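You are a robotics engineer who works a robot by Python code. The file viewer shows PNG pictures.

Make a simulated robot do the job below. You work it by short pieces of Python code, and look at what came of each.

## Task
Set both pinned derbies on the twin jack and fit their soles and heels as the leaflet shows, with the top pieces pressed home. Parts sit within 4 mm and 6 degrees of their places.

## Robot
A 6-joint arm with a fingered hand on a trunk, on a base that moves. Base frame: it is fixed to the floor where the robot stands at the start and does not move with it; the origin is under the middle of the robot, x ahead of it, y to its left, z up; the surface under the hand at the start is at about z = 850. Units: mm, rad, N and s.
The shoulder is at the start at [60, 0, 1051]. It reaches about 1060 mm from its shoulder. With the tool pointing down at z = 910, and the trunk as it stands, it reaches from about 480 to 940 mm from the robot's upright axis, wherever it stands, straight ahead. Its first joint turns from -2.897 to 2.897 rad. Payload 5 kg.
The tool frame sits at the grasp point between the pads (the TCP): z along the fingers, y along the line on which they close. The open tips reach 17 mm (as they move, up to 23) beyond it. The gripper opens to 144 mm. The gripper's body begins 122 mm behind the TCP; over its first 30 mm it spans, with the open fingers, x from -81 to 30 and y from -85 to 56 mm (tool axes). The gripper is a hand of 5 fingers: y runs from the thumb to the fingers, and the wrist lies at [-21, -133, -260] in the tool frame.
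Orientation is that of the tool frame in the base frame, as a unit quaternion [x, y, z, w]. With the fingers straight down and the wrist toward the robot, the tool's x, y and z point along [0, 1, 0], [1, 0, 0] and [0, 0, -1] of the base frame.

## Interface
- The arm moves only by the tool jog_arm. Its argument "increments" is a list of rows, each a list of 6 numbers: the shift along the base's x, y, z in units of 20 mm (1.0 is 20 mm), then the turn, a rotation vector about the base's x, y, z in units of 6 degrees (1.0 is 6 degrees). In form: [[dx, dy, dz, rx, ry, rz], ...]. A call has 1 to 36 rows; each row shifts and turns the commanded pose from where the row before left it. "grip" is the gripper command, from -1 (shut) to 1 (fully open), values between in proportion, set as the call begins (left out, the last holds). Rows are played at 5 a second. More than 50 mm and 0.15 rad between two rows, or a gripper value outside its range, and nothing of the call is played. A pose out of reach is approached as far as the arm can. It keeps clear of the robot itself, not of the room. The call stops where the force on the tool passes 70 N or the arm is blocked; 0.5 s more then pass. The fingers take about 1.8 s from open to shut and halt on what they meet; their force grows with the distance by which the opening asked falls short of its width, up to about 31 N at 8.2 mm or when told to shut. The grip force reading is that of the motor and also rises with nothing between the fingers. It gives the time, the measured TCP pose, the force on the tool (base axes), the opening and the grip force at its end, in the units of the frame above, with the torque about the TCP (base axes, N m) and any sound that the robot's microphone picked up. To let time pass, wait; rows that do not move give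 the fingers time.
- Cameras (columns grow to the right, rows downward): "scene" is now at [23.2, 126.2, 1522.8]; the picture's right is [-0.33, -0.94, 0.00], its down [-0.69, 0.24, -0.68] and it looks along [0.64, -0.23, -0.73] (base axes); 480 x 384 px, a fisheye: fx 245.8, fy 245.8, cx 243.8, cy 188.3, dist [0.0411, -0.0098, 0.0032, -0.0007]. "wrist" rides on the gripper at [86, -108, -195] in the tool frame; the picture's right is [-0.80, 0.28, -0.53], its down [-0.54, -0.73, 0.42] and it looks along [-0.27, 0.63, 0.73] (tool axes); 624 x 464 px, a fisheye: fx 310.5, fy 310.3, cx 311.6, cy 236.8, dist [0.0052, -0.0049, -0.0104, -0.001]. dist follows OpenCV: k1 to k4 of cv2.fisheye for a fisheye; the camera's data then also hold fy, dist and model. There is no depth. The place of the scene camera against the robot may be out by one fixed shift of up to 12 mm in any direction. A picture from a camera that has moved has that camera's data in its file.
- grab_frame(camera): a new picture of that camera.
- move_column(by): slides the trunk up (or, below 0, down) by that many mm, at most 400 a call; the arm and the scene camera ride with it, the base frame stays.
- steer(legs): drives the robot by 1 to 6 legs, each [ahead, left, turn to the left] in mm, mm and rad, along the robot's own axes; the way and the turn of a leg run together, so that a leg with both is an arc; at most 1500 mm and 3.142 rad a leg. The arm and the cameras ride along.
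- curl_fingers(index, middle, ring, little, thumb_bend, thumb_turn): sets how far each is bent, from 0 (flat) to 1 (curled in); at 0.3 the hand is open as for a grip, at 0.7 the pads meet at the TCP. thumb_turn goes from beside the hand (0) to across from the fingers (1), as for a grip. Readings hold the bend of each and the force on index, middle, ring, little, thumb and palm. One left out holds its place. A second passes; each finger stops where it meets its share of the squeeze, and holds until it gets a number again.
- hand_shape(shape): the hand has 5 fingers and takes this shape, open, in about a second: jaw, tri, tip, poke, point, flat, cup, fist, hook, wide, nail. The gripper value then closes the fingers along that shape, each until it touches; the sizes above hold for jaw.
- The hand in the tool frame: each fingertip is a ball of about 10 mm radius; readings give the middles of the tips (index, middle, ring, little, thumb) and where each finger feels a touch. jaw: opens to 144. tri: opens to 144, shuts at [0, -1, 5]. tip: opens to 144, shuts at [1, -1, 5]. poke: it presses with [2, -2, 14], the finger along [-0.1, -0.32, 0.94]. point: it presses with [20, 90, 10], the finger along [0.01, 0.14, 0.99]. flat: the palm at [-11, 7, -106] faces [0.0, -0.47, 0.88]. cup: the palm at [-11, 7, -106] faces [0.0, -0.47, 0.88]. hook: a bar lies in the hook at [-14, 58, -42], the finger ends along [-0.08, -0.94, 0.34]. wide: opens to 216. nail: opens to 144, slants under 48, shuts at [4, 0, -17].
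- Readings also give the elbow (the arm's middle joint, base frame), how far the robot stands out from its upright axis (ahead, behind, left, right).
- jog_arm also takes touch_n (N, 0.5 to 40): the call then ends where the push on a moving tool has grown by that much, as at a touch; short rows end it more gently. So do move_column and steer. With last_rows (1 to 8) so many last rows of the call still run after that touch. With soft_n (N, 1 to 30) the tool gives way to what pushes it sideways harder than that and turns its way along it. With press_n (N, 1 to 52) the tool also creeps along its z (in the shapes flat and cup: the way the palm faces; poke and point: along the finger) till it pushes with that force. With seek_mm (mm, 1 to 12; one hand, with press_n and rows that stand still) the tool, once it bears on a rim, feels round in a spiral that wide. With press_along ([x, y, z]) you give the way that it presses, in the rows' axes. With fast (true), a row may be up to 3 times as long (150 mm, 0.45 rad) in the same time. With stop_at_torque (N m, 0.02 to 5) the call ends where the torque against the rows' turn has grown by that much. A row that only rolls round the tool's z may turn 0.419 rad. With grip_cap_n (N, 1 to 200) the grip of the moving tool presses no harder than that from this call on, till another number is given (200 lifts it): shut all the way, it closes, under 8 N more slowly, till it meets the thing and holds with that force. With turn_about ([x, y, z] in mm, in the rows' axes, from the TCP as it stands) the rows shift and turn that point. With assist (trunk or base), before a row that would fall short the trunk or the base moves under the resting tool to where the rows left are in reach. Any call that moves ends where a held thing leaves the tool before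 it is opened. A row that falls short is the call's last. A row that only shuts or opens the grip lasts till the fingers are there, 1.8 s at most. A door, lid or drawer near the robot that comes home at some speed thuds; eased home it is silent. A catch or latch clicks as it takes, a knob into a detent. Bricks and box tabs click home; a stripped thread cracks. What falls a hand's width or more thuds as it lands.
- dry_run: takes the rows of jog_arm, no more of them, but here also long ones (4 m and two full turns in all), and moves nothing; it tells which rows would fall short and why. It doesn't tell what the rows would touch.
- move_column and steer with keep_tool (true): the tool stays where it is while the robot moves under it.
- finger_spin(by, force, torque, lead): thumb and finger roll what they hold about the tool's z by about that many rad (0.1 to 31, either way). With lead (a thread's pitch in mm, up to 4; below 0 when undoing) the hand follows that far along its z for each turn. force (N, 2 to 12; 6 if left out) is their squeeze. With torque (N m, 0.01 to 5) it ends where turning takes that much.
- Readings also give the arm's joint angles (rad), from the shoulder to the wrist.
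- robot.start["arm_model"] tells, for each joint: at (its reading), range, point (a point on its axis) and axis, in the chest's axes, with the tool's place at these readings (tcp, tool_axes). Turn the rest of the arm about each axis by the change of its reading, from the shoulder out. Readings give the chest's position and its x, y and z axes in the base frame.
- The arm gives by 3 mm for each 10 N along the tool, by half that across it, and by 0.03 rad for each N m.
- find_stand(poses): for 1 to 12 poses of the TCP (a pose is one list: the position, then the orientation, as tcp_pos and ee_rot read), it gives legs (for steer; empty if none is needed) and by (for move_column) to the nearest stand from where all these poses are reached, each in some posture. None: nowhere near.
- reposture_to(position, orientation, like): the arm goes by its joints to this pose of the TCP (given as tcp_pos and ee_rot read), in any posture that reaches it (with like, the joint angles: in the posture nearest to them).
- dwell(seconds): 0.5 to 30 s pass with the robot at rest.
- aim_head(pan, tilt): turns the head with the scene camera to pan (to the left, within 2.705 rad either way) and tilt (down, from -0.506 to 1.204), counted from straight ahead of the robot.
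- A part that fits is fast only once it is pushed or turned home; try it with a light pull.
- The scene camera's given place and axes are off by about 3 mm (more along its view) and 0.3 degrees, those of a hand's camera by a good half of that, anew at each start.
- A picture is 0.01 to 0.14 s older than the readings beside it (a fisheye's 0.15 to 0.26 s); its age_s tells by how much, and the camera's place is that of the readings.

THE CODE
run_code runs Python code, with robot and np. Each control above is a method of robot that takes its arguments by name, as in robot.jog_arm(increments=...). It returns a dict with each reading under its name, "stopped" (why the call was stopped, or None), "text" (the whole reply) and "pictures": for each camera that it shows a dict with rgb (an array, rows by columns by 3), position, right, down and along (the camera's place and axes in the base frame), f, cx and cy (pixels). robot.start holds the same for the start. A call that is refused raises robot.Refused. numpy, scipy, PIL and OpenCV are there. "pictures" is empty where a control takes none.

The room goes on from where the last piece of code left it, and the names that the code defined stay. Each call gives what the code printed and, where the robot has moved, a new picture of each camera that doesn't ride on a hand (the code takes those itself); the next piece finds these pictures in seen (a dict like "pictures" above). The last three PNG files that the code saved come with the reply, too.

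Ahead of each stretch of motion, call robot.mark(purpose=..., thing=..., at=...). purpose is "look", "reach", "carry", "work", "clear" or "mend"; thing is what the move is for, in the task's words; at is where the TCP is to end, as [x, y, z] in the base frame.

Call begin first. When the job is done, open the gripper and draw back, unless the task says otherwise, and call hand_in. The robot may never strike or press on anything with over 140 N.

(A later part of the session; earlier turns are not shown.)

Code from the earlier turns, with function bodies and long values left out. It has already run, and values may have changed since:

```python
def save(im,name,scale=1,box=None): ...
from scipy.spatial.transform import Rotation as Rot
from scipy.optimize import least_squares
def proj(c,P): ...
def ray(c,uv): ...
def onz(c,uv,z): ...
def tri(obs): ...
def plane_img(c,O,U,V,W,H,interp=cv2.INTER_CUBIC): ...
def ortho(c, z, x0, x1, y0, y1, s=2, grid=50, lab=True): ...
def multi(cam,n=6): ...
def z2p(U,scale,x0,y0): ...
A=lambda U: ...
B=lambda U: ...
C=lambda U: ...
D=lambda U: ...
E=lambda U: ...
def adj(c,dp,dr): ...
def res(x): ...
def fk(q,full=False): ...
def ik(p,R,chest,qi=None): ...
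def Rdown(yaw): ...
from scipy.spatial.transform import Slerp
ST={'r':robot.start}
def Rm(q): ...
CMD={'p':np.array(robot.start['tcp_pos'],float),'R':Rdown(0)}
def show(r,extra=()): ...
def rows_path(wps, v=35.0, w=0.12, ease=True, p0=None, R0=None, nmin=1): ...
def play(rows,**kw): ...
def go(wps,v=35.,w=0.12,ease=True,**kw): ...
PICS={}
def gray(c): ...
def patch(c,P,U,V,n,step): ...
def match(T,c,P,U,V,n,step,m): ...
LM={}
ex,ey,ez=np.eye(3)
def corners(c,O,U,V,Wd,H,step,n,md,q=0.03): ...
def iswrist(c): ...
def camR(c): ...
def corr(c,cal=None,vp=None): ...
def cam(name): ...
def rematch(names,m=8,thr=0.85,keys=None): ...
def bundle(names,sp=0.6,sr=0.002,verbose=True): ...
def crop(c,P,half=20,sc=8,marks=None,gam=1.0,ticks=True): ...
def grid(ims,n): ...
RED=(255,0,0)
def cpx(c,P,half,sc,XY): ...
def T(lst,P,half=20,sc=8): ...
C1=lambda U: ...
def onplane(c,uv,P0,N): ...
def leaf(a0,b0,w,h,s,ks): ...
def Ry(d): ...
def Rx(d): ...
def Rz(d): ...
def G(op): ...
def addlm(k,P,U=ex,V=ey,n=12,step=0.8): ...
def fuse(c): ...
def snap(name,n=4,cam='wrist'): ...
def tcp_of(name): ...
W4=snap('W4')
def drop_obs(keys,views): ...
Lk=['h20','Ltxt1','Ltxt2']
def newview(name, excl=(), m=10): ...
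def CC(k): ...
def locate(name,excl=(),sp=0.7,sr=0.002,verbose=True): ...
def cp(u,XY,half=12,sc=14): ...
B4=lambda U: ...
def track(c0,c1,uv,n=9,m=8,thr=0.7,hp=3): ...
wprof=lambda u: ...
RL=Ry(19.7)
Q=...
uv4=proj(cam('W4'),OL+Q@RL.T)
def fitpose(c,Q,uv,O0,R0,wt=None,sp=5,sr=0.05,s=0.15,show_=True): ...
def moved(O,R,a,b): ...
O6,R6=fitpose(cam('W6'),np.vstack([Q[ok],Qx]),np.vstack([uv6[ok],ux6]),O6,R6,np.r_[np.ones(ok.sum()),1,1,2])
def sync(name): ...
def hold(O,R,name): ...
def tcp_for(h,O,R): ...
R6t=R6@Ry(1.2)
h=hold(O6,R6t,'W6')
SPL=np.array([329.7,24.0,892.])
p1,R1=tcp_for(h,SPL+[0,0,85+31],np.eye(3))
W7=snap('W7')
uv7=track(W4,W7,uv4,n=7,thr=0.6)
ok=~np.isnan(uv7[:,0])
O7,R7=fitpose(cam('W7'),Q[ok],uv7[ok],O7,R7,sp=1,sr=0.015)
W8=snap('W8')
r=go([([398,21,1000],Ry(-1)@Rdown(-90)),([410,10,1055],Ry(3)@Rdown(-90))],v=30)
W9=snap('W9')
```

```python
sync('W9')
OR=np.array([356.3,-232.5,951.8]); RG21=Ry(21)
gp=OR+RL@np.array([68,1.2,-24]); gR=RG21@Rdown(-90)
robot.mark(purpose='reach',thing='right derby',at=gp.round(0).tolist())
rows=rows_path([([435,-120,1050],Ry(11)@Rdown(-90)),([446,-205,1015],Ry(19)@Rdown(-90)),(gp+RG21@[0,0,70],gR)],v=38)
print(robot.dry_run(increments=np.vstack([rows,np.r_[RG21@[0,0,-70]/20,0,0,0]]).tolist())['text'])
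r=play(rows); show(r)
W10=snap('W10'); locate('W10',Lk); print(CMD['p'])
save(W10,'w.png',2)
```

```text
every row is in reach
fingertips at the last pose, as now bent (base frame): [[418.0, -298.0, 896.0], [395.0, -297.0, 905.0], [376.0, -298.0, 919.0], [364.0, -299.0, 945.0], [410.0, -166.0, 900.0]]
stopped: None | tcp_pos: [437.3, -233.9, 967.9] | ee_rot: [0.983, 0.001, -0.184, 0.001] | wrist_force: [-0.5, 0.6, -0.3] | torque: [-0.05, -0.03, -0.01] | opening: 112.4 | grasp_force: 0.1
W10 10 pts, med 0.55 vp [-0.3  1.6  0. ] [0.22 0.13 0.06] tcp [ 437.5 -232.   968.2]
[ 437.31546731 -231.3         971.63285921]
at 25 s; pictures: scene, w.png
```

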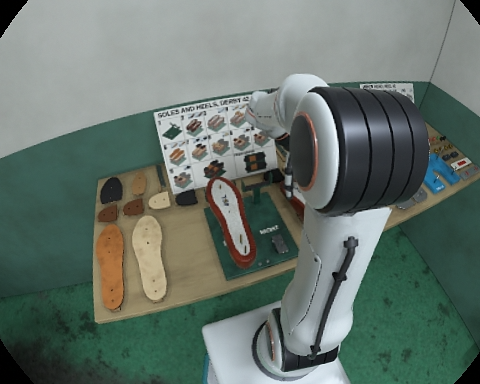

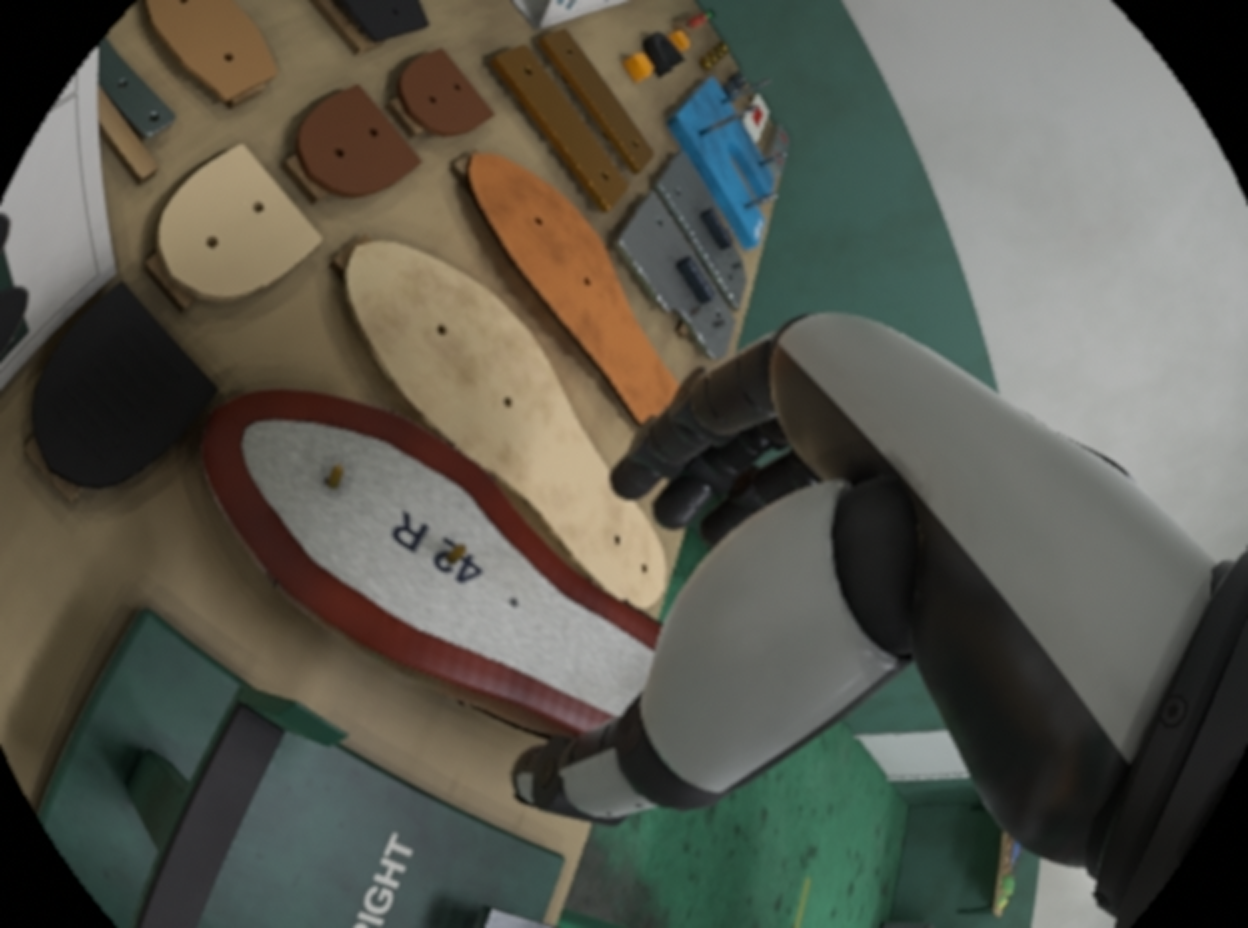

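```python
c=cam('W10')
for k,(u,z) in {'Rm1':((441,329),870),'Rm2':((508,402),872),'Rm3':((617,540),864),'Rm4':((644,568),864),'Ro1':((538,221),870),'Ro2':((587,281),872),'Rc3':((258,207),865),'Rc4':((212,242),865),'Rb3':((373,132),865),'Rb4':((340,153),865),'Rbb3':((458,86),865),'Rbb4':((432,99),865),'Rf2':((229,57),866),'k1':((528,71),862),'k2':((607,177),862),'k3':((552,52),862),'k4':((632,143),862),'Rs3':((124,83),865),'Rs4':((153,116),865),'jFR':((146,607),863.5)}.items():
    addlm(k,onz(c,E(u),z),n=12,step=0.9)
for k in('h10','h13','h15','h8','h9','h32'): LM.pop(k,None)
addlm('h21',OR+RL@[94.6,0,7],RL@ex); addlm('Rtxt1',OR+RL@[145,0,11.5],RL@ex); addlm('Rtxt2',OR+RL@[115,0,10],RL@ex)
Rk=['h21','Rtxt1','Rtxt2']
new=[k for k,l in LM.items() if not l['obs']]
names=['S0','W0','W1','W2','W3','W4','W6','W9','W10']
rematch(names,8,0.85,keys=new); bundle(names,verbose=False); rematch(names,4,0.88,keys=new); bundle(names)
for k in new: print(k,LM[k]['P'].round(1),len(LM[k]['obs']))
print(tcp_of('W10')[0])
```

```text
{'wp': array([1.79, 0.42, 2.45]), 'wr': array([ 0.1 ,  0.04, -0.04]), 'sp': array([ 5.7 , -4.92, -7.6 ]), 'sr': array([0.04, 0.21, 0.12])}
S0 75 med 0.05 [ 0.03 -0.03 -0.04] [0.01 0.03 0.02]
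W0 93 med 0.03 [0.41 0.44 0.03] [ 0.17  0.06 -0.05]
W1 86 med 0.02 [-0.8  -0.79  0.86] [-0.14 -0.14 -0.02]
W2 75 med 0.02 [ 1.35 -0.8  -0.27] [-0.29 -0.03  0.13]
W3 26 med 0.04 [ 0.54 -0.08 -1.34] [ 0.03 -0.04 -0.02]
W4 8 med 0.03 [-1.28  0.25 -0.35] [-0.1   0.09 -0.07]
W6 33 med 0.03 [-0.28  0.32  0.62] [ 0.14 -0.08 -0.02]
W9 40 med 0.03 [0.09 0.21 0.71] [ 0.02 -0.1  -0.08]
W10 20 med 0.03 [-0.05  0.47 -0.21] [0.29 0.06 0.08]
h21 [ 447.1 -234.1  925.5] 2
Rm3 [ 345.2 -355.4  861.4] 3
Rm4 [ 311.5 -356.6  861.6] 2
Rm1 [ 528.4 -355.3  870.1] 4
Rm2 [ 471.8 -355.2  872.5] 3
Ro1 [ 527.8 -493.2  867.6] 2
Ro2 [ 472.2 -489.7  872.6] 3
Rc3 [ 642.5 -321.3  864.2] 5
Rc4 [ 642.2 -288.2  864.5] 4
Rb3 [ 643.  -421.5  863.6] 3
Rb4 [ 641.9 -388.3  863.9] 3
Rbb3 [ 642.8 -522.6  865. ] 1
Rbb4 [ 644.8 -498.8  856.8] 2
Rf2 [ 731.5 -369.5  864.3] 3
k1 [ 628.4 -629.2  862. ] 1
k2 [ 508.4 -629.5  865.7] 3
k3 [ 635.5 -688.6  863. ] 3
k4 [ 513.4 -721.   862. ] 1
Rs3 [ 754.1 -311.5  854.7] 1
Rs4 [ 718.7 -306.   865. ] 1
jFR [ 556.8 -154.2  848.9] 3
Rtxt1 [ 496.4 -233.8  912.9] 1
Rtxt2 [ 467.4 -234.   921.6] 4
[ 437.7301936  -233.16664936  967.96326708]
at 25 s; pictures: none, as the robot has not moved
```

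```python
sync('W10'); OR=np.array([355.8,-233.9,951.2])
gp=OR+RL@np.array([68,1.2,-24])
r=go((gp,gR),v=22); show(r)
W11=snap('W11'); locate('W11',Lk)
r=play(np.zeros((1,6)),grip=-1); show(r,['finger forces','touch'])
ims=[crop(cam('W11'),OR+RL@q,12,14,marks=[(OR+RL@q,RED)]) for q in ([183.4,0,23],[127,0,25],[94.6,0,7],[-31.6,0,36.7])]
save(grid(ims,4),'a.png')
```

```text
stopped: None | tcp_pos: [411.5, -230.7, 908.3] | ee_rot: [0.983, 0.001, -0.184, 0.001] | wrist_force: [0.2, 0.1, 0.5] | torque: [-0.02, -0.02, -0.02] | opening: 112.4 | grasp_force: 0.1
W11 14 pts, med 0.15 vp [ 0.2 -0.2 -1.1] [-0.04 -0.13  0.07] tcp [ 411.9 -231.2  906.5]
stopped: None | tcp_pos: [411.3, -230.4, 906.8] | ee_rot: [0.983, 0.003, -0.183, 0.001] | wrist_force: [-0.2, -0.7, 0.1] | torque: [0.07, 0.01, 0.09] | opening: 58.5 | grasp_force: 31.3 | finger forces: [16.0, 7.9, 2.6, 1.0, 27.3, 0.0] | touch: [[7.9, 32.6, 4.6], [-15.8, 30.1, 4.1], [-40.2, 30.7, -0.9], [-60.6, 32.1, -17.9], [1.3, -36.1, 3.0]]
at 30 s; pictures: scene, a.png
```

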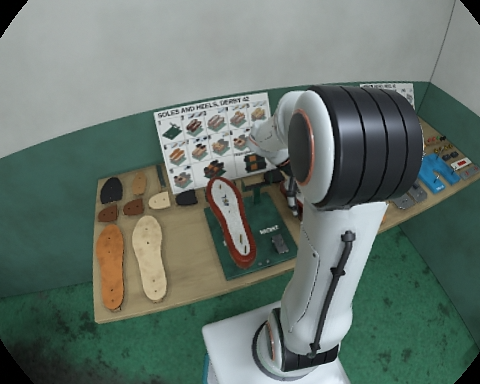

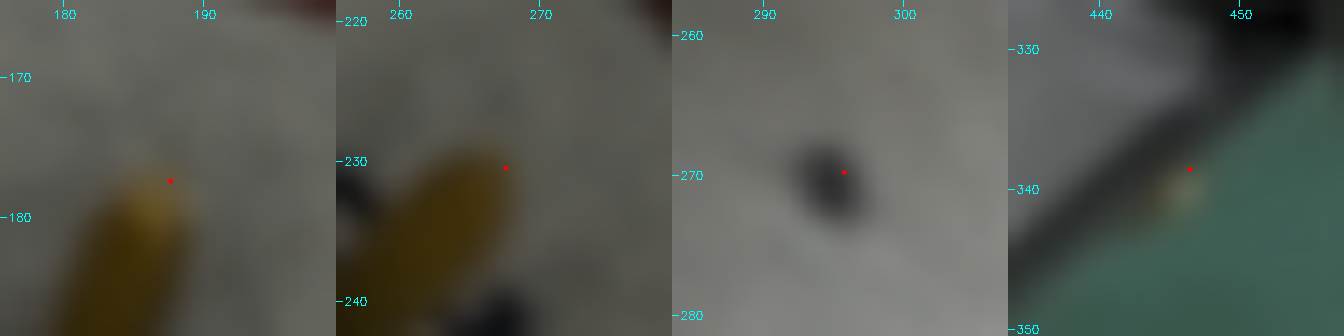

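```python
c=cam('W11'); Qs=np.array([[183.4,0,23],[127,0,25],[94.6,0,7],[-31.6,0,36.7]])
uvs=np.array([cpx(c,OR+RL@q,12,14,xy) for q,xy in zip(Qs,[(155,195),(488,180),(828,188),(1179,192)])])
OR11,RR11=fitpose(c,Qs,uvs,OR,RL,sp=1,sr=0.004)
sync('W11')
robot.mark(purpose='carry',thing='right derby',at=[397,-95,956])
wps=[(gp+[0,0,45],Ry(15)@Rdown(-90)),([405,-222,1000],Ry(2)@Rdown(-90)),([401,-185,1010],Ry(-1)@Rdown(-90)),([397,-94,1005],Ry(-1)@Rdown(-90))]
rows=rows_path(wps,v=25,w=0.09)
r=play(np.vstack([rows,np.zeros((2,6))])); show(r,['finger forces','mean force'])
W12=snap('W12'); locate('W12',Lk+Rk)
uv11=proj(cam('W11'),OR11+Q@RR11.T); uv12=track(W11,W12,uv11,n=7,thr=0.6); ok=~np.isnan(uv12[:,0]); print(ok.sum())
O12,R12=moved(OR11,RR11,'W11','W12'); print(O12)
O12,R12=fitpose(cam('W12'),Q[ok],uv12[ok],O12,R12)
ims=[crop(cam('W12'),O12+R12@q,12,14,marks=[(O12+R12@q,RED)]) for q in Qs]
save(grid(ims,4),'a.png'); save(W12,'w.png',2)
```

```text
fit med 0.01 max 0.22 O [ 355.85 -232.64  950.69] rpy [-0.1  19.76 -0.25]
stopped: None | tcp_pos: [397.3, -96.1, 1005.5] | ee_rot: [1.0, -0.002, 0.008, -0.001] | wrist_force: [0.6, -0.3, -8.2] | torque: [0.06, 0.09, 0.01] | opening: 55.3 | grasp_force: 30.9 | finger forces: [16.7, 9.4, 4.0, 2.3, 31.5, 0.0] | mean force: [0.12, 0.33, -8.47]
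W12 23 pts, med 0.14 vp [0.1 0.3 0.6] [-0.27 -0.03 -0.03] tcp [ 397.4  -95.3 1005.7]
38
[ 328.92764985  -96.28642764 1025.8091403 ]
fit med 0.17 max 2.96 O [ 330.53  -91.81 1027.78] rpy [-1.95 -1.28 -2.43]
at 32 s; pictures: scene, a.png, w.png
```

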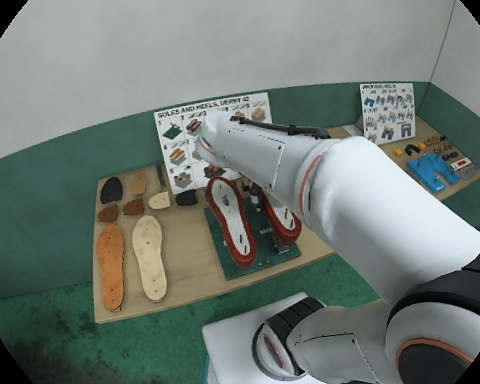

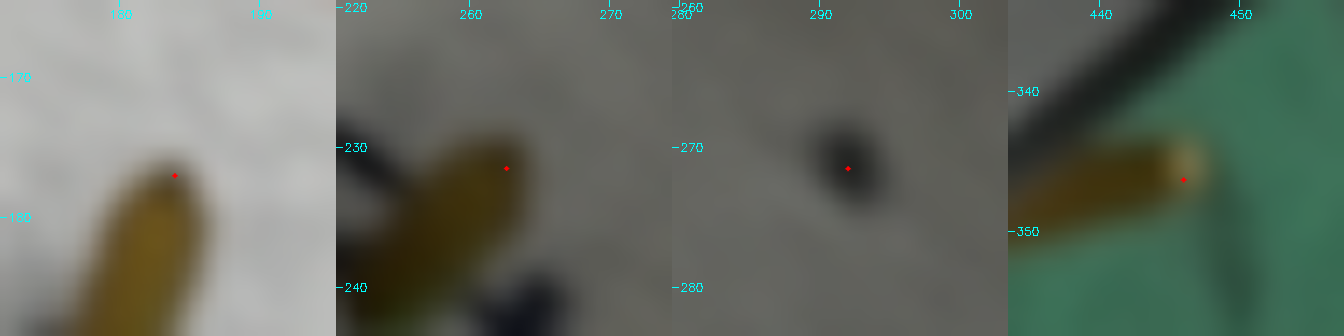

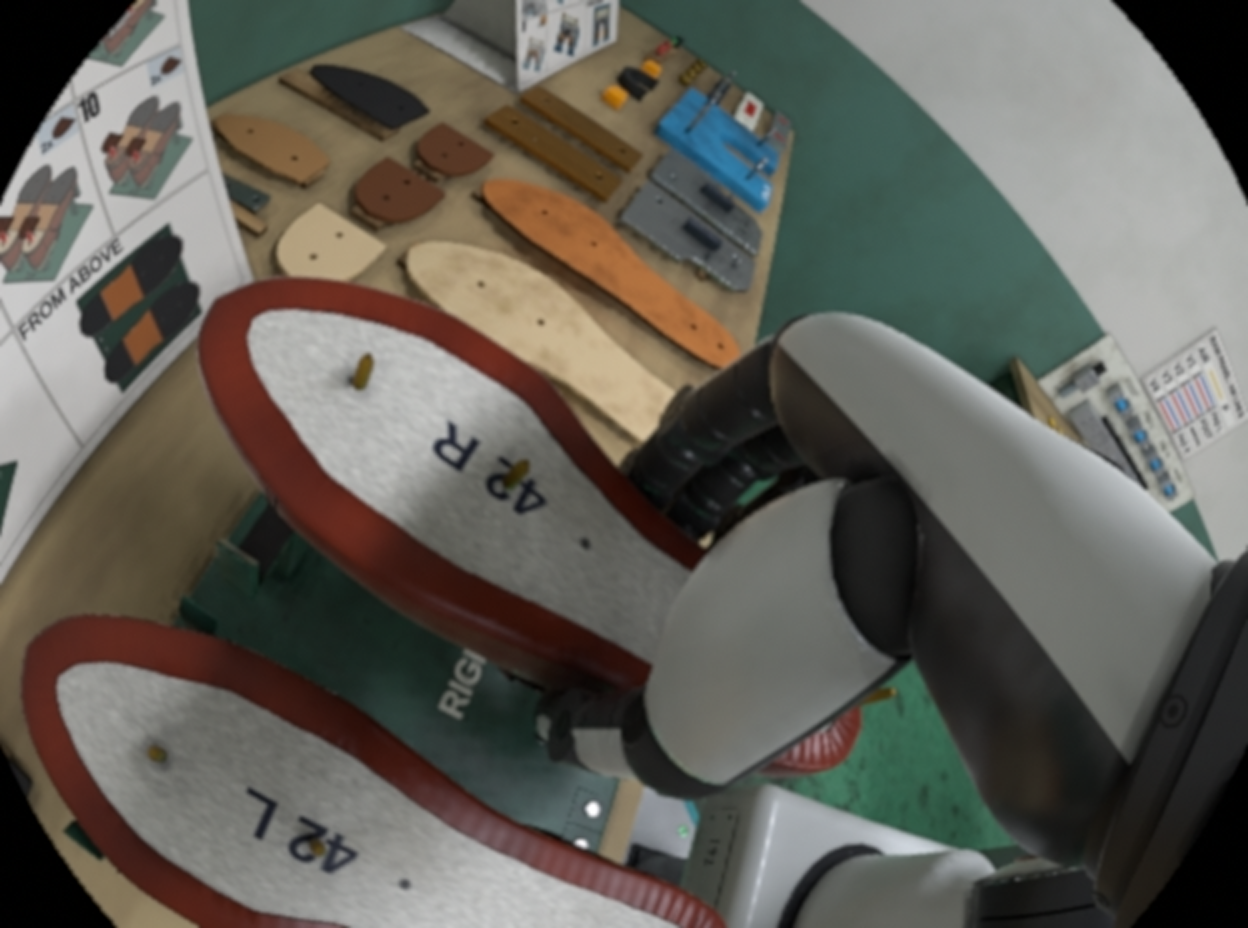

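```python
c=cam('W12')
uvs=np.array([cpx(c,O12+R12@q,12,14,xy) for q,xy in zip(Qs,[(172,176),(503,160),(848,167),(1184,166)])])
O12,R12=fitpose(c,np.vstack([Q[ok],Qs]),np.vstack([uv12[ok],uvs]),O12,R12,np.r_[np.ones(ok.sum()),2,2,2,3])
sync('W12'); h=hold(O12,R12,'W12')
p1,R1=tcp_for(h,np.array([329.4,-96.5,977.2+31]),Ry(-1.2)); print(p1,CMD['p'])
r=go((p1,R1),v=10); show(r)
r=play([[0,0,-0.15,0,0,0]]*13,touch_n=6); show(r,['finger forces'])
```

```text
fit med 0.17 max 2.66 O [ 330.55  -92.06 1027.78] rpy [-1.48 -1.28 -2.29]
[396.30221325 -96.47876373 986.01355331] [ 397.40731663  -95.32322429 1005.69417618]
stopped: None | tcp_pos: [396.2, -96.8, 986.6] | ee_rot: [1.0, 0.018, 0.008, -0.015] | wrist_force: [-0.1, 0.1, -8.1] | torque: [-0.01, 0.09, 0.0] | opening: 55.3 | grasp_force: 31.3
stopped: stopped in row 13: the force on the tool changed by as much as was asked; the commanded pose now lies on the row's line, as far along as the tool got | tcp_pos: [395.9, -94.4, 955.0] | ee_rot: [1.0, 0.018, 0.008, -0.014] | wrist_force: [0.6, 1.2, -7.1] | torque: [0.02, 0.04, 0.01] | opening: 55.3 | grasp_force: 31.4 | finger forces: [17.2, 9.6, 3.6, 1.9, 31.4, 0.1]
at 36 s; pictures: scene
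```

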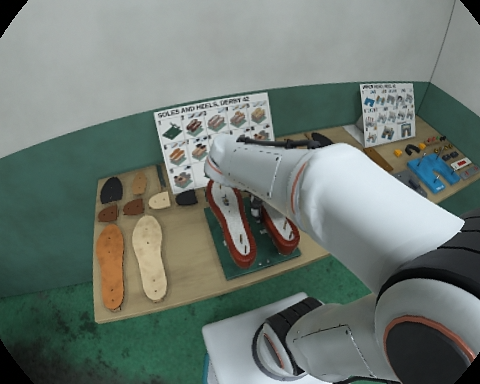

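```python
r=play([[0,0,-0.055,0,0,0]]*2+[[0]*6]*1); show(r,['mean force'])
robot.mark(purpose='clear',thing='right derby',at=[405,-100,1050])
r=play(np.zeros((1,6)),grip=G(88)); show(r)
W13=snap('W13'); locate('W13',Lk+Rk); sync('W13')
r=go([([397,-95.5,1000],Rdown(-89)),([412,-105,1055],Rdown(-88))],v=30); show(r)
W14=snap('W14'); locate('W14',Lk+Rk)
save(W14,'w.png',2)
```

```text
stopped: None | tcp_pos: [395.9, -94.8, 954.8] | ee_rot: [1.0, 0.018, 0.009, -0.014] | wrist_force: [-0.1, 0.4, -2.3] | torque: [-0.02, 0.11, 0.02] | opening: 55.3 | grasp_force: 31.2 | mean force: None
stopped: None | tcp_pos: [396.1, -96.2, 955.3] | ee_rot: [1.0, 0.018, 0.01, -0.014] | wrist_force: [0.1, -0.1, 0.0] | torque: [-0.01, 0.0, -0.02] | opening: 88.8 | grasp_force: 0.2
W13 20 pts, med 0.15 vp [-0.2 -0.1 -0.4] [0.04 0.01 0.06] tcp [396.4 -96.3 954.3]
stopped: None | tcp_pos: [411.3, -103.9, 1053.6] | ee_rot: [1.0, 0.017, -0.001, 0.003] | wrist_force: [0.1, 0.9, 0.7] | torque: [0.02, 0.01, 0.02] | opening: 88.7 | grasp_force: 0.2
W14 30 pts, med 0.11 vp [-1.2  0.8 -2. ] [ 0.05 -0.03 -0.14] tcp [ 410.5 -103.5 1051.2]
at 40 s; pictures: scene, w.png
```

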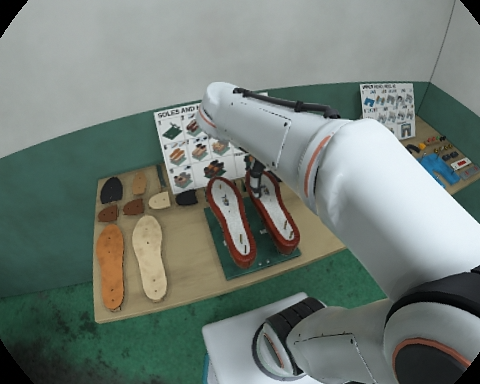

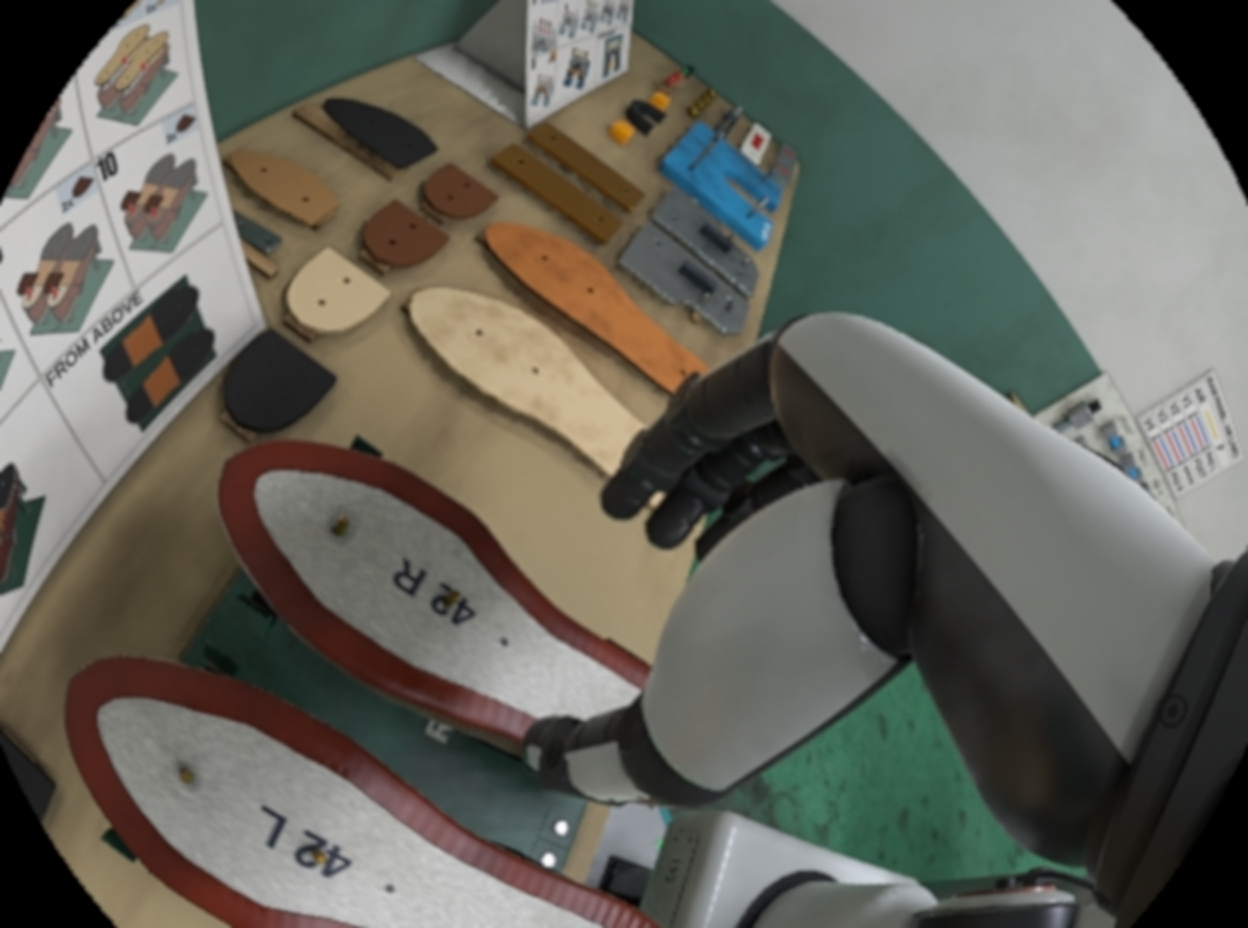

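```python
def gam(im,g=0.7): return (255*(np.asarray(im)/255.)**g).astype(np.uint8)
ims=[gam(ortho(cam(k),858,670,870,-345,-235,3.2,grid=20)) for k in('W0','W10','S0','W12')]
ims+=[gam(ortho(cam(k),858,670,870,160,270,3.2,grid=20)) for k in('W1','W2','S0','W3')]
save(grid(ims,4),'a.png')
save(gam(W10['rgb']),'b.png',8,(35,0,225,160))
```

```text
at 40 s; pictures: a.png, b.png
```

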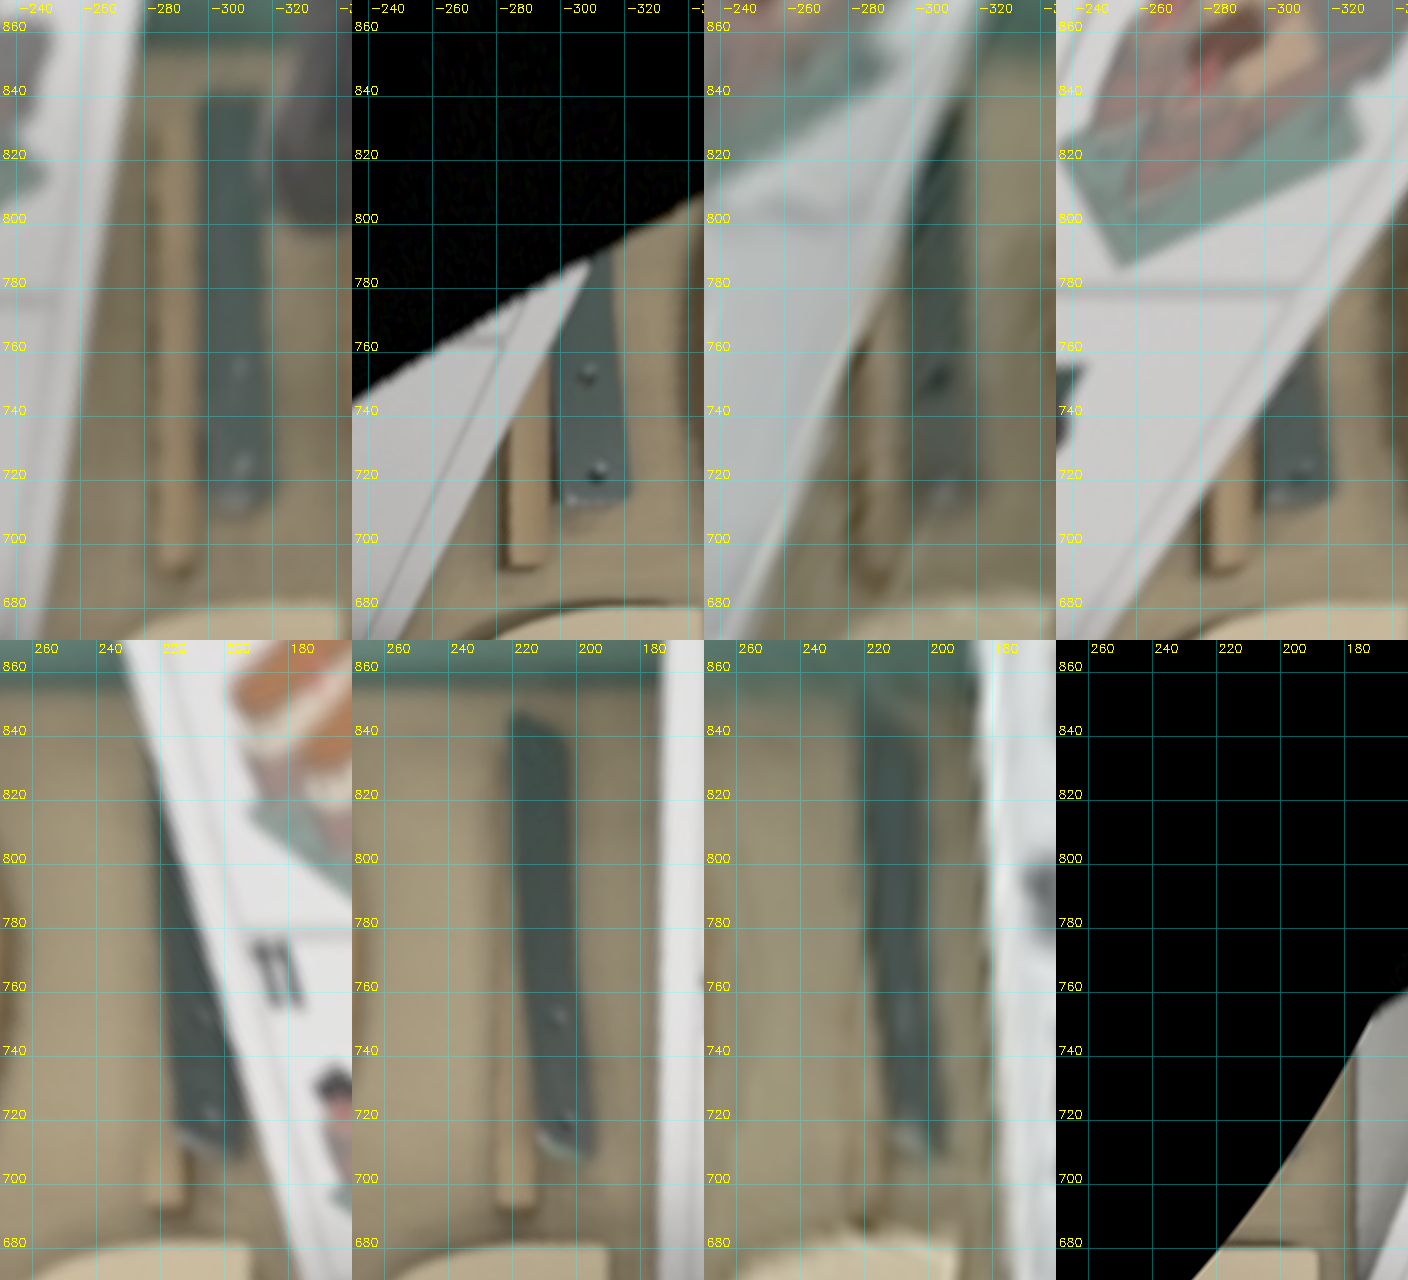

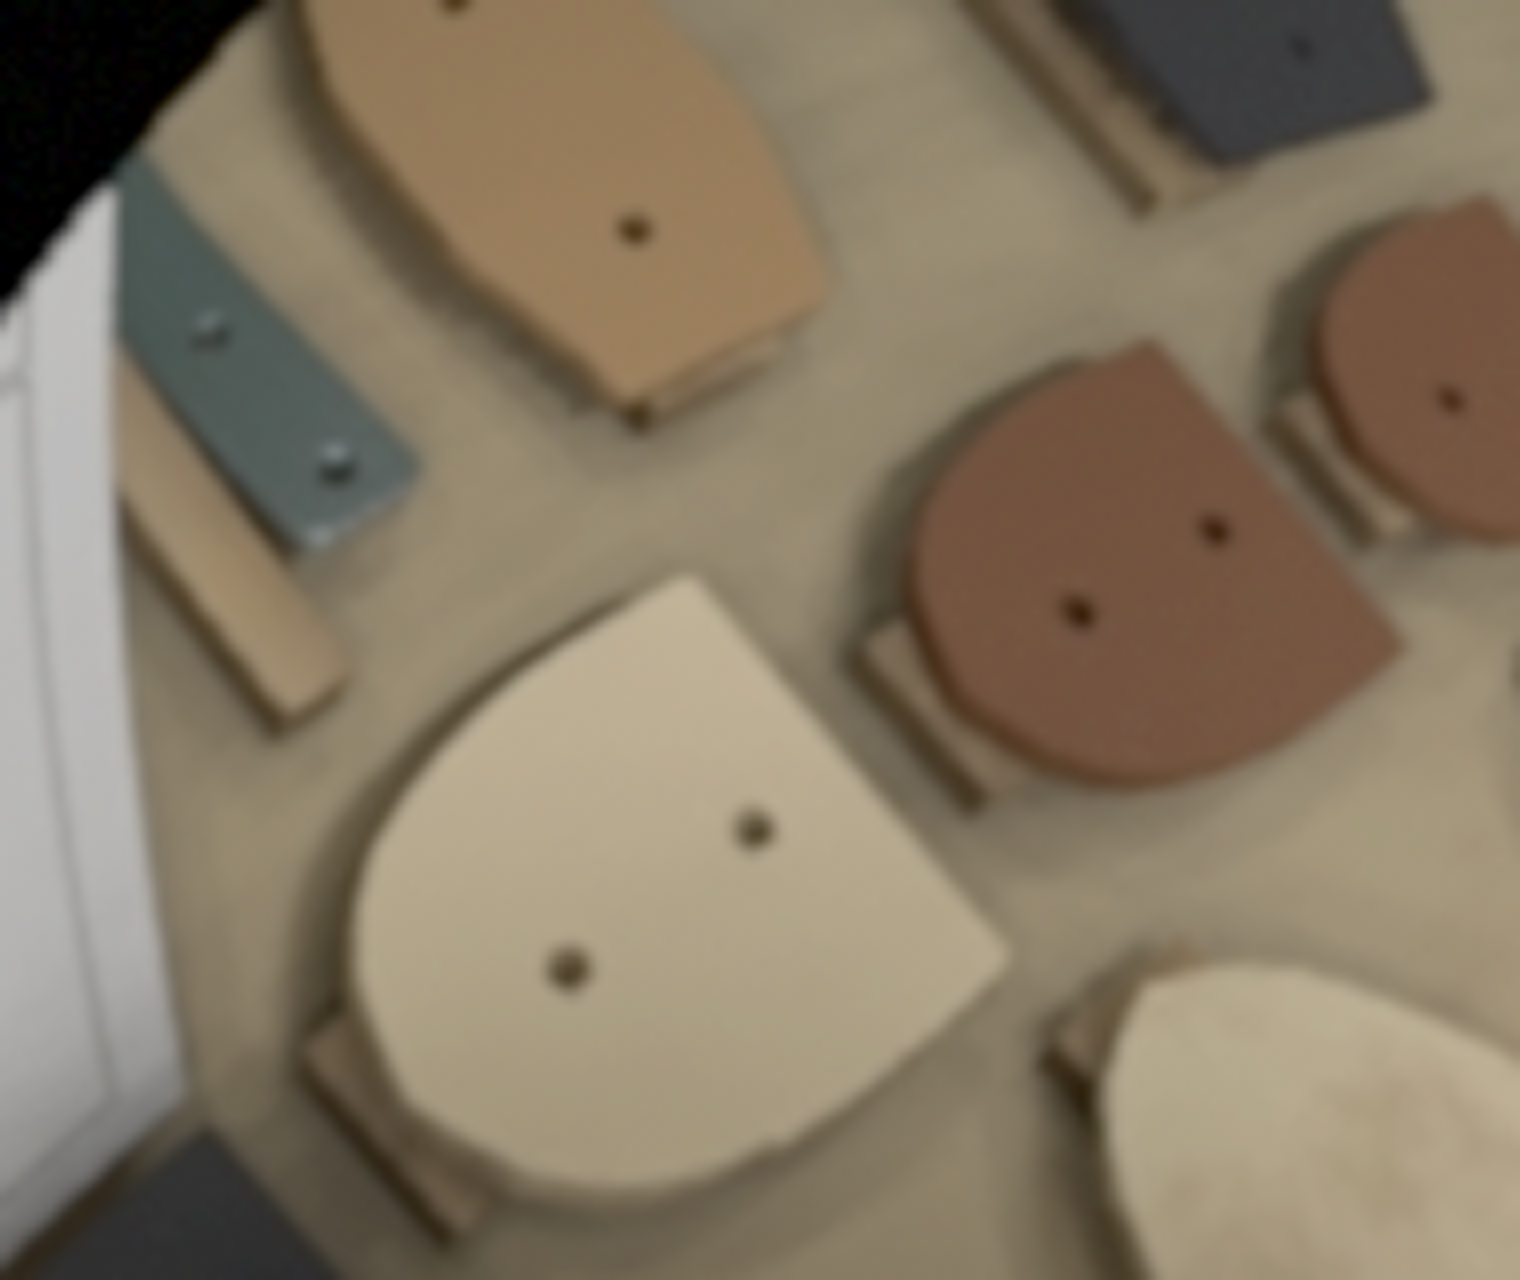

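```python
def edge_pts(name,us,v0,v1):
    g=gray(PICS[name]); out=[]
    for u in us:
        col=g[v0(u):v1(u),u]; d=np.diff(col); i=np.argmin(d)
        if 0<i<len(d)-1: out.append([u,v0(u)+i+0.5+(d[i-1]-d[i+1])/2/(d[i-1]-2*d[i]+d[i+1])])
    return np.array(out)
ob=[('W2',edge_pts('W2',range(335,420,12),lambda u:int(20+(u-335)*0.38),lambda u:int(45+(u-335)*0.38))),
('W1',edge_pts('W1',range(380,420,10),lambda u:int(95+(u-380)*0.55),lambda u:int(120+(u-380)*0.55))),
('W0',edge_pts('W0',range(370,395,8),lambda u:int(120+(u-370)*0.8),lambda u:int(145+(u-370)*0.8))),
('S0',edge_pts('S0',range(20,140,20),lambda u:int(135-(u-20)*0.25),lambda u:int(165-(u-20)*0.25)))]
def f(x): return np.concatenate([onplane(cam(k),u,np.array([x[0],0,0]),ex)[:,2]-x[1] for k,u in ob])
s=least_squares(f,[900,1000],loss='soft_l1'); print(s.x,s.fun.round(1))
print('table edge',onz(cam('W2'),np.array([[10,149],[40,141],[54,138.]]),854).round(1))
im=np.hstack([crop(cam('W14'),(255,40),45,7,gam=0.7),crop(cam('W3'),(40,130),45,7,gam=0.7)])
im2=np.hstack([crop(cam('W2'),(395,125),45,7,gam=0.7),crop(cam('W14'),(190,70),45,7,gam=0.6)])
save(np.vstack([im,im2]),'a.png')
```

```text
[ 887.76877896 1090.18953461] [ 0.  -0.1 -0.2  0.1 -0.2 -1.1 -1.5 -0.9  0.8  1.1  0.2  0.4  0.  -0.
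 -0.7 -1.   0.5  0.7  0.6 -0.6  1.6  0.1]
table edge [[864.8 267.5 854. ]
 [862.6 205.1 854. ]
 [861.1 177.2 854. ]]
at 40 s; pictures: a.png
```

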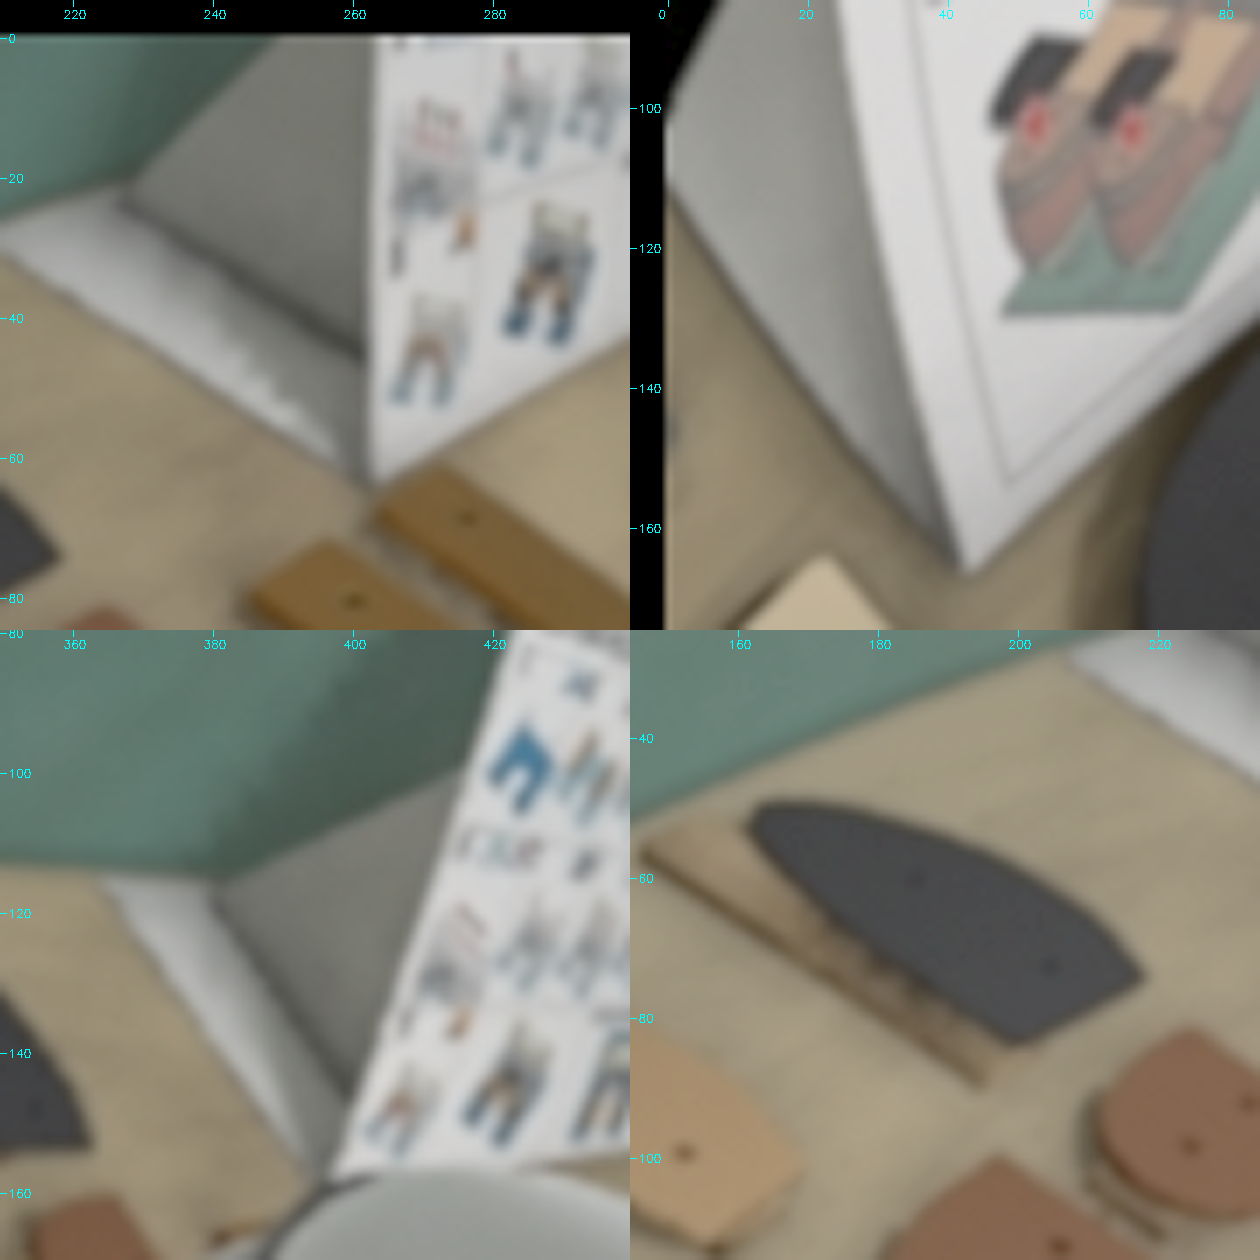

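```python
print(onz(cam('S0'),np.array([[203,327],[304,292.]]),800).round(0),ST['r']['trunk travel left (down, up)'],ST['r']['joint angles'])
def ikpath(poses,chest,q):
    out=[]
    for (pa,Ra),(pb,Rb) in zip(poses[:-1],poses[1:]):
        sl=Slerp([0,1],Rot.from_matrix([Ra,Rb]))
        for s in np.linspace(0,1,6)[1:]:
            q,e=ik(np.array(pa)*(1-s)+s*np.array(pb),sl(s).as_matrix(),chest,q)
        out.append((q.round(2),round(e,3)))
    return out
qn=np.array(ST['r']['joint angles'])
poses=[(CMD['p'],CMD['R']),([600,-280,1020],Rdown(-30)),([777,-307,868],Rdown(0)),([560,-200,1040],Rdown(0)),([354,-96,1030],Rdown(0)),([354,-96,985],Rdown(0)),([354,24,985],Rdown(0)),([310,24,1015],Rdown(0)),([310,-96,1015],Rdown(0)),([600,200,1000],Rx(-22)@Rdown(0)),([777,208,868],Rx(-22)@Rdown(0))]
for chest in ([0,0,1050],[0,0,900],[-70,0,1050],[-60,-35,980]):
    print(chest)
    for (p_,_),o in zip(poses[1:],ikpath(poses,np.array(chest,float),qn)): print('  ',p_,*o)
```

```text
[[ 192.  184.  800.]
 [ 191. -128.  800.]] [-460.0, 130.0] [-0.089, -0.323, 0.0, 2.199, -1.154, 1.634, 1.309]
[0, 0, 1050]
   [600, -280, 1020] [ 0.51  0.12  0.    1.84 -0.18  0.63 -0.14] 0.0
   [777, -307, 868] [ 0.51  0.81  0.    1.21  0.35  0.72 -1.06] 0.0
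   [560, -200, 1040] [ 0.54 -0.03  0.    1.95  0.28  0.83 -1.06] 0.0
   [354, -96, 1030] [ 0.63 -0.74  0.    2.52  0.21  1.02 -1.12] 0.0
   [354, -96, 985] [ 0.62 -0.65  0.    2.57  0.25  0.93 -1.15] 0.064
   [354, 24, 985] [-0.02 -0.71  0.    2.57 -0.26  0.91 -0.22] 0.156
   [310, 24, 1015] [-0.04 -0.89  0.    2.57 -0.34  1.14 -0.27] 0.17
   [310, -96, 1015] [ 0.76 -0.8   0.    2.57  0.18  1.18 -1.29] 0.067
   [600, 200, 1000] [-0.6   0.19  0.    1.82 -1.12  1.06  0.64] 0.0
   [777, 208, 868] [-0.45  0.76  0.    1.31 -1.1   0.9   0.64] 0.0
[0, 0, 900]
   [600, -280, 1020] [ 0.51  0.07  0.    1.52 -0.29  1.06 -0.27] 0.0
   [777, -307, 868] [ 0.51  0.7   0.    1.01  0.11  1.04 -0.95] 0.0
   [560, -200, 1040] [ 0.54 -0.06  0.    1.61  0.03  1.22 -0.98] 0.0
   [354, -96, 1030] [ 0.63 -0.71  0.    2.14 -0.01  1.41 -1.08] 0.0
   [354, -96, 985] [ 0.63 -0.74  0.    2.27  0.05  1.3  -1.08] 0.0
   [354, 24, 985] [-0.02 -0.86  0.    2.32 -0.35  1.22 -0.32] 0.0
   [310, 24, 1015] [-0.02 -0.97  0.    2.28 -0.41  1.4  -0.38] 0.0
   [310, -96, 1015] [ 0.79 -0.82  0.    2.23  0.02  1.52 -1.26] 0.0
   [600, 200, 1000] [-0.6   0.12  0.    1.54 -1.08  1.38  0.26] 0.0
   [777, 208, 868] [-0.45  0.63  0.    1.14 -1.01  1.16  0.29] 0.0
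[-70, 0, 1050]
   [600, -280, 1020] [ 0.45  0.28  0.    1.62 -0.26  0.69 -0.05] 0.0
   [777, -307, 868] [ 0.47  1.04  0.    0.79  0.17  0.89 -0.91] 0.0
   [560, -200, 1040] [ 0.47  0.14  0.    1.76  0.22  0.81 -0.94] 0.0
   [354, -96, 1030] [ 0.47 -0.53  0.    2.4   0.21  0.84 -0.93] 0.0
   [354, -96, 985] [ 0.47 -0.48  0.    2.49  0.32  0.7  -0.99] 0.0
   [354, 24, 985] [-0.01 -0.58  0.    2.55 -0.17  0.62 -0.14] 0.0
   [310, 24, 1015] [-0.01 -0.77  0.    2.57 -0.23  0.83 -0.2 ] 0.015
   [310, -96, 1015] [ 0.56 -0.65  0.    2.51  0.24  0.9  -1.06] 0.0
   [600, 200, 1000] [-0.53  0.35  0.    1.61 -1.08  1.05  0.54] 0.0
   [777, 208, 868] [-0.41  0.97  0.    0.94 -1.02  1.    0.41] 0.0
[-60, -35, 980]
   [600, -280, 1020] [ 0.39  0.18  0.    1.58 -0.34  0.86 -0.04] 0.0
   [777, -307, 868] [ 0.43  0.88  0.    0.9   0.11  0.93 -0.85] 0.0
   [560, -200, 1040] [ 0.41  0.05  0.    1.7   0.08  0.96 -0.82] 0.0
   [354, -96, 1030] [ 0.36 -0.63  0.    2.29  0.    1.03 -0.74] 0.0
   [354, -96, 985] [ 0.36 -0.62  0.    2.4   0.07  0.9  -0.75] 0.0
   [354, 24, 985] [-0.17 -0.66  0.    2.42 -0.38  0.87  0.01] 0.0
   [310, 24, 1015] [-0.21 -0.81  0.    2.42 -0.44  1.06 -0.02] 0.0
   [310, -96, 1015] [ 0.44 -0.76  0.    2.4   0.03  1.09 -0.85] 0.0
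   [600, 200, 1000] [-0.59  0.33  0.    1.46 -1.08  1.25  0.39] 0.0
   [777, 208, 868] [-0.46  0.94  0.    0.82 -1.01  1.18  0.28] 0.0
at 40 s; pictures: none, as the robot has not moved
```

```python
S1=snap('S1',cam='scene'); sync('W14')
robot.mark(purpose='reach',thing='right shank',at=[777,-307,868])
r=robot.hand_shape(shape='tip'); ST['r']=r; show(r,['fingertips','bend'])
rows=rows_path([([560,-225,1062],Rdown(-42)),([745,-312,1062],Rdown(0))],v=42,w=0.14)
print(robot.dry_run(increments=rows.tolist())['text'])
r=play(rows); show(r)
W15=snap('W15'); locate('W15',Lk+Rk)
r=robot.move_column(by=-100); ST['r']=r; CMD['p']=CMD['p']+[0,0,-100]; show(r,['chest position','trunk travel left (down, up)'])
W16=snap('W16'); locate('W16',Lk+Rk)
save(W16,'w.png',2)
```

```text
stopped: None | tcp_pos: [411.2, -103.7, 1053.5] | ee_rot: [1.0, 0.016, -0.002, 0.003] | wrist_force: [-0.3, 0.3, 0.2] | torque: [-0.02, 0.03, -0.03] | opening: 132.4 | grasp_force: 0.1 | fingertips: [[0.5, 81.4, 4.0], [-12.6, -5.7, -61.5], [-36.5, -9.7, -76.0], [-52.3, -13.3, -82.3], [-0.2, -81.3, 2.3]] | bend: [0.3, 0.9, 0.94, 0.93, 0.32, 0.97]
every row is in reach
fingertips at the last pose, as now bent (base frame): [[826.0, -312.0, 1060.0], [740.0, -326.0, 1126.0], [735.0, -349.0, 1141.0], [733.0, -365.0, 1148.0], [663.0, -313.0, 1062.0]]
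stopped: None | tcp_pos: [745.8, -311.4, 1066.2] | ee_rot: [0.708, 0.707, 0.0, -0.002] | wrist_force: [-0.3, -0.1, -0.6] | torque: [0.04, -0.02, 0.02] | opening: 136.5 | grasp_force: 0.1
W15 42 pts, med 0.12 vp [ 0.6  2.2 -0.6] [0.17 0.04 0.08] tcp [ 746.2 -310.7 1065.5]
stopped: None | tcp_pos: [746.5, -311.3, 966.9] | ee_rot: [0.708, 0.707, 0.0, -0.001] | wrist_force: [0.7, 0.0, -0.9] | torque: [0.01, 0.01, -0.01] | opening: 136.5 | grasp_force: 0.1 | chest position: [2.2, -0.8, 951.1] | trunk travel left (down, up): [-360.0, 230.0]
W16 24 pts, med 0.17 vp [-0.3  1.3 -0.6] [ 0.16  0.08 -0.05] tcp [ 746.4 -310.6  966.2]
at 51 s; pictures: scene, w.png
```

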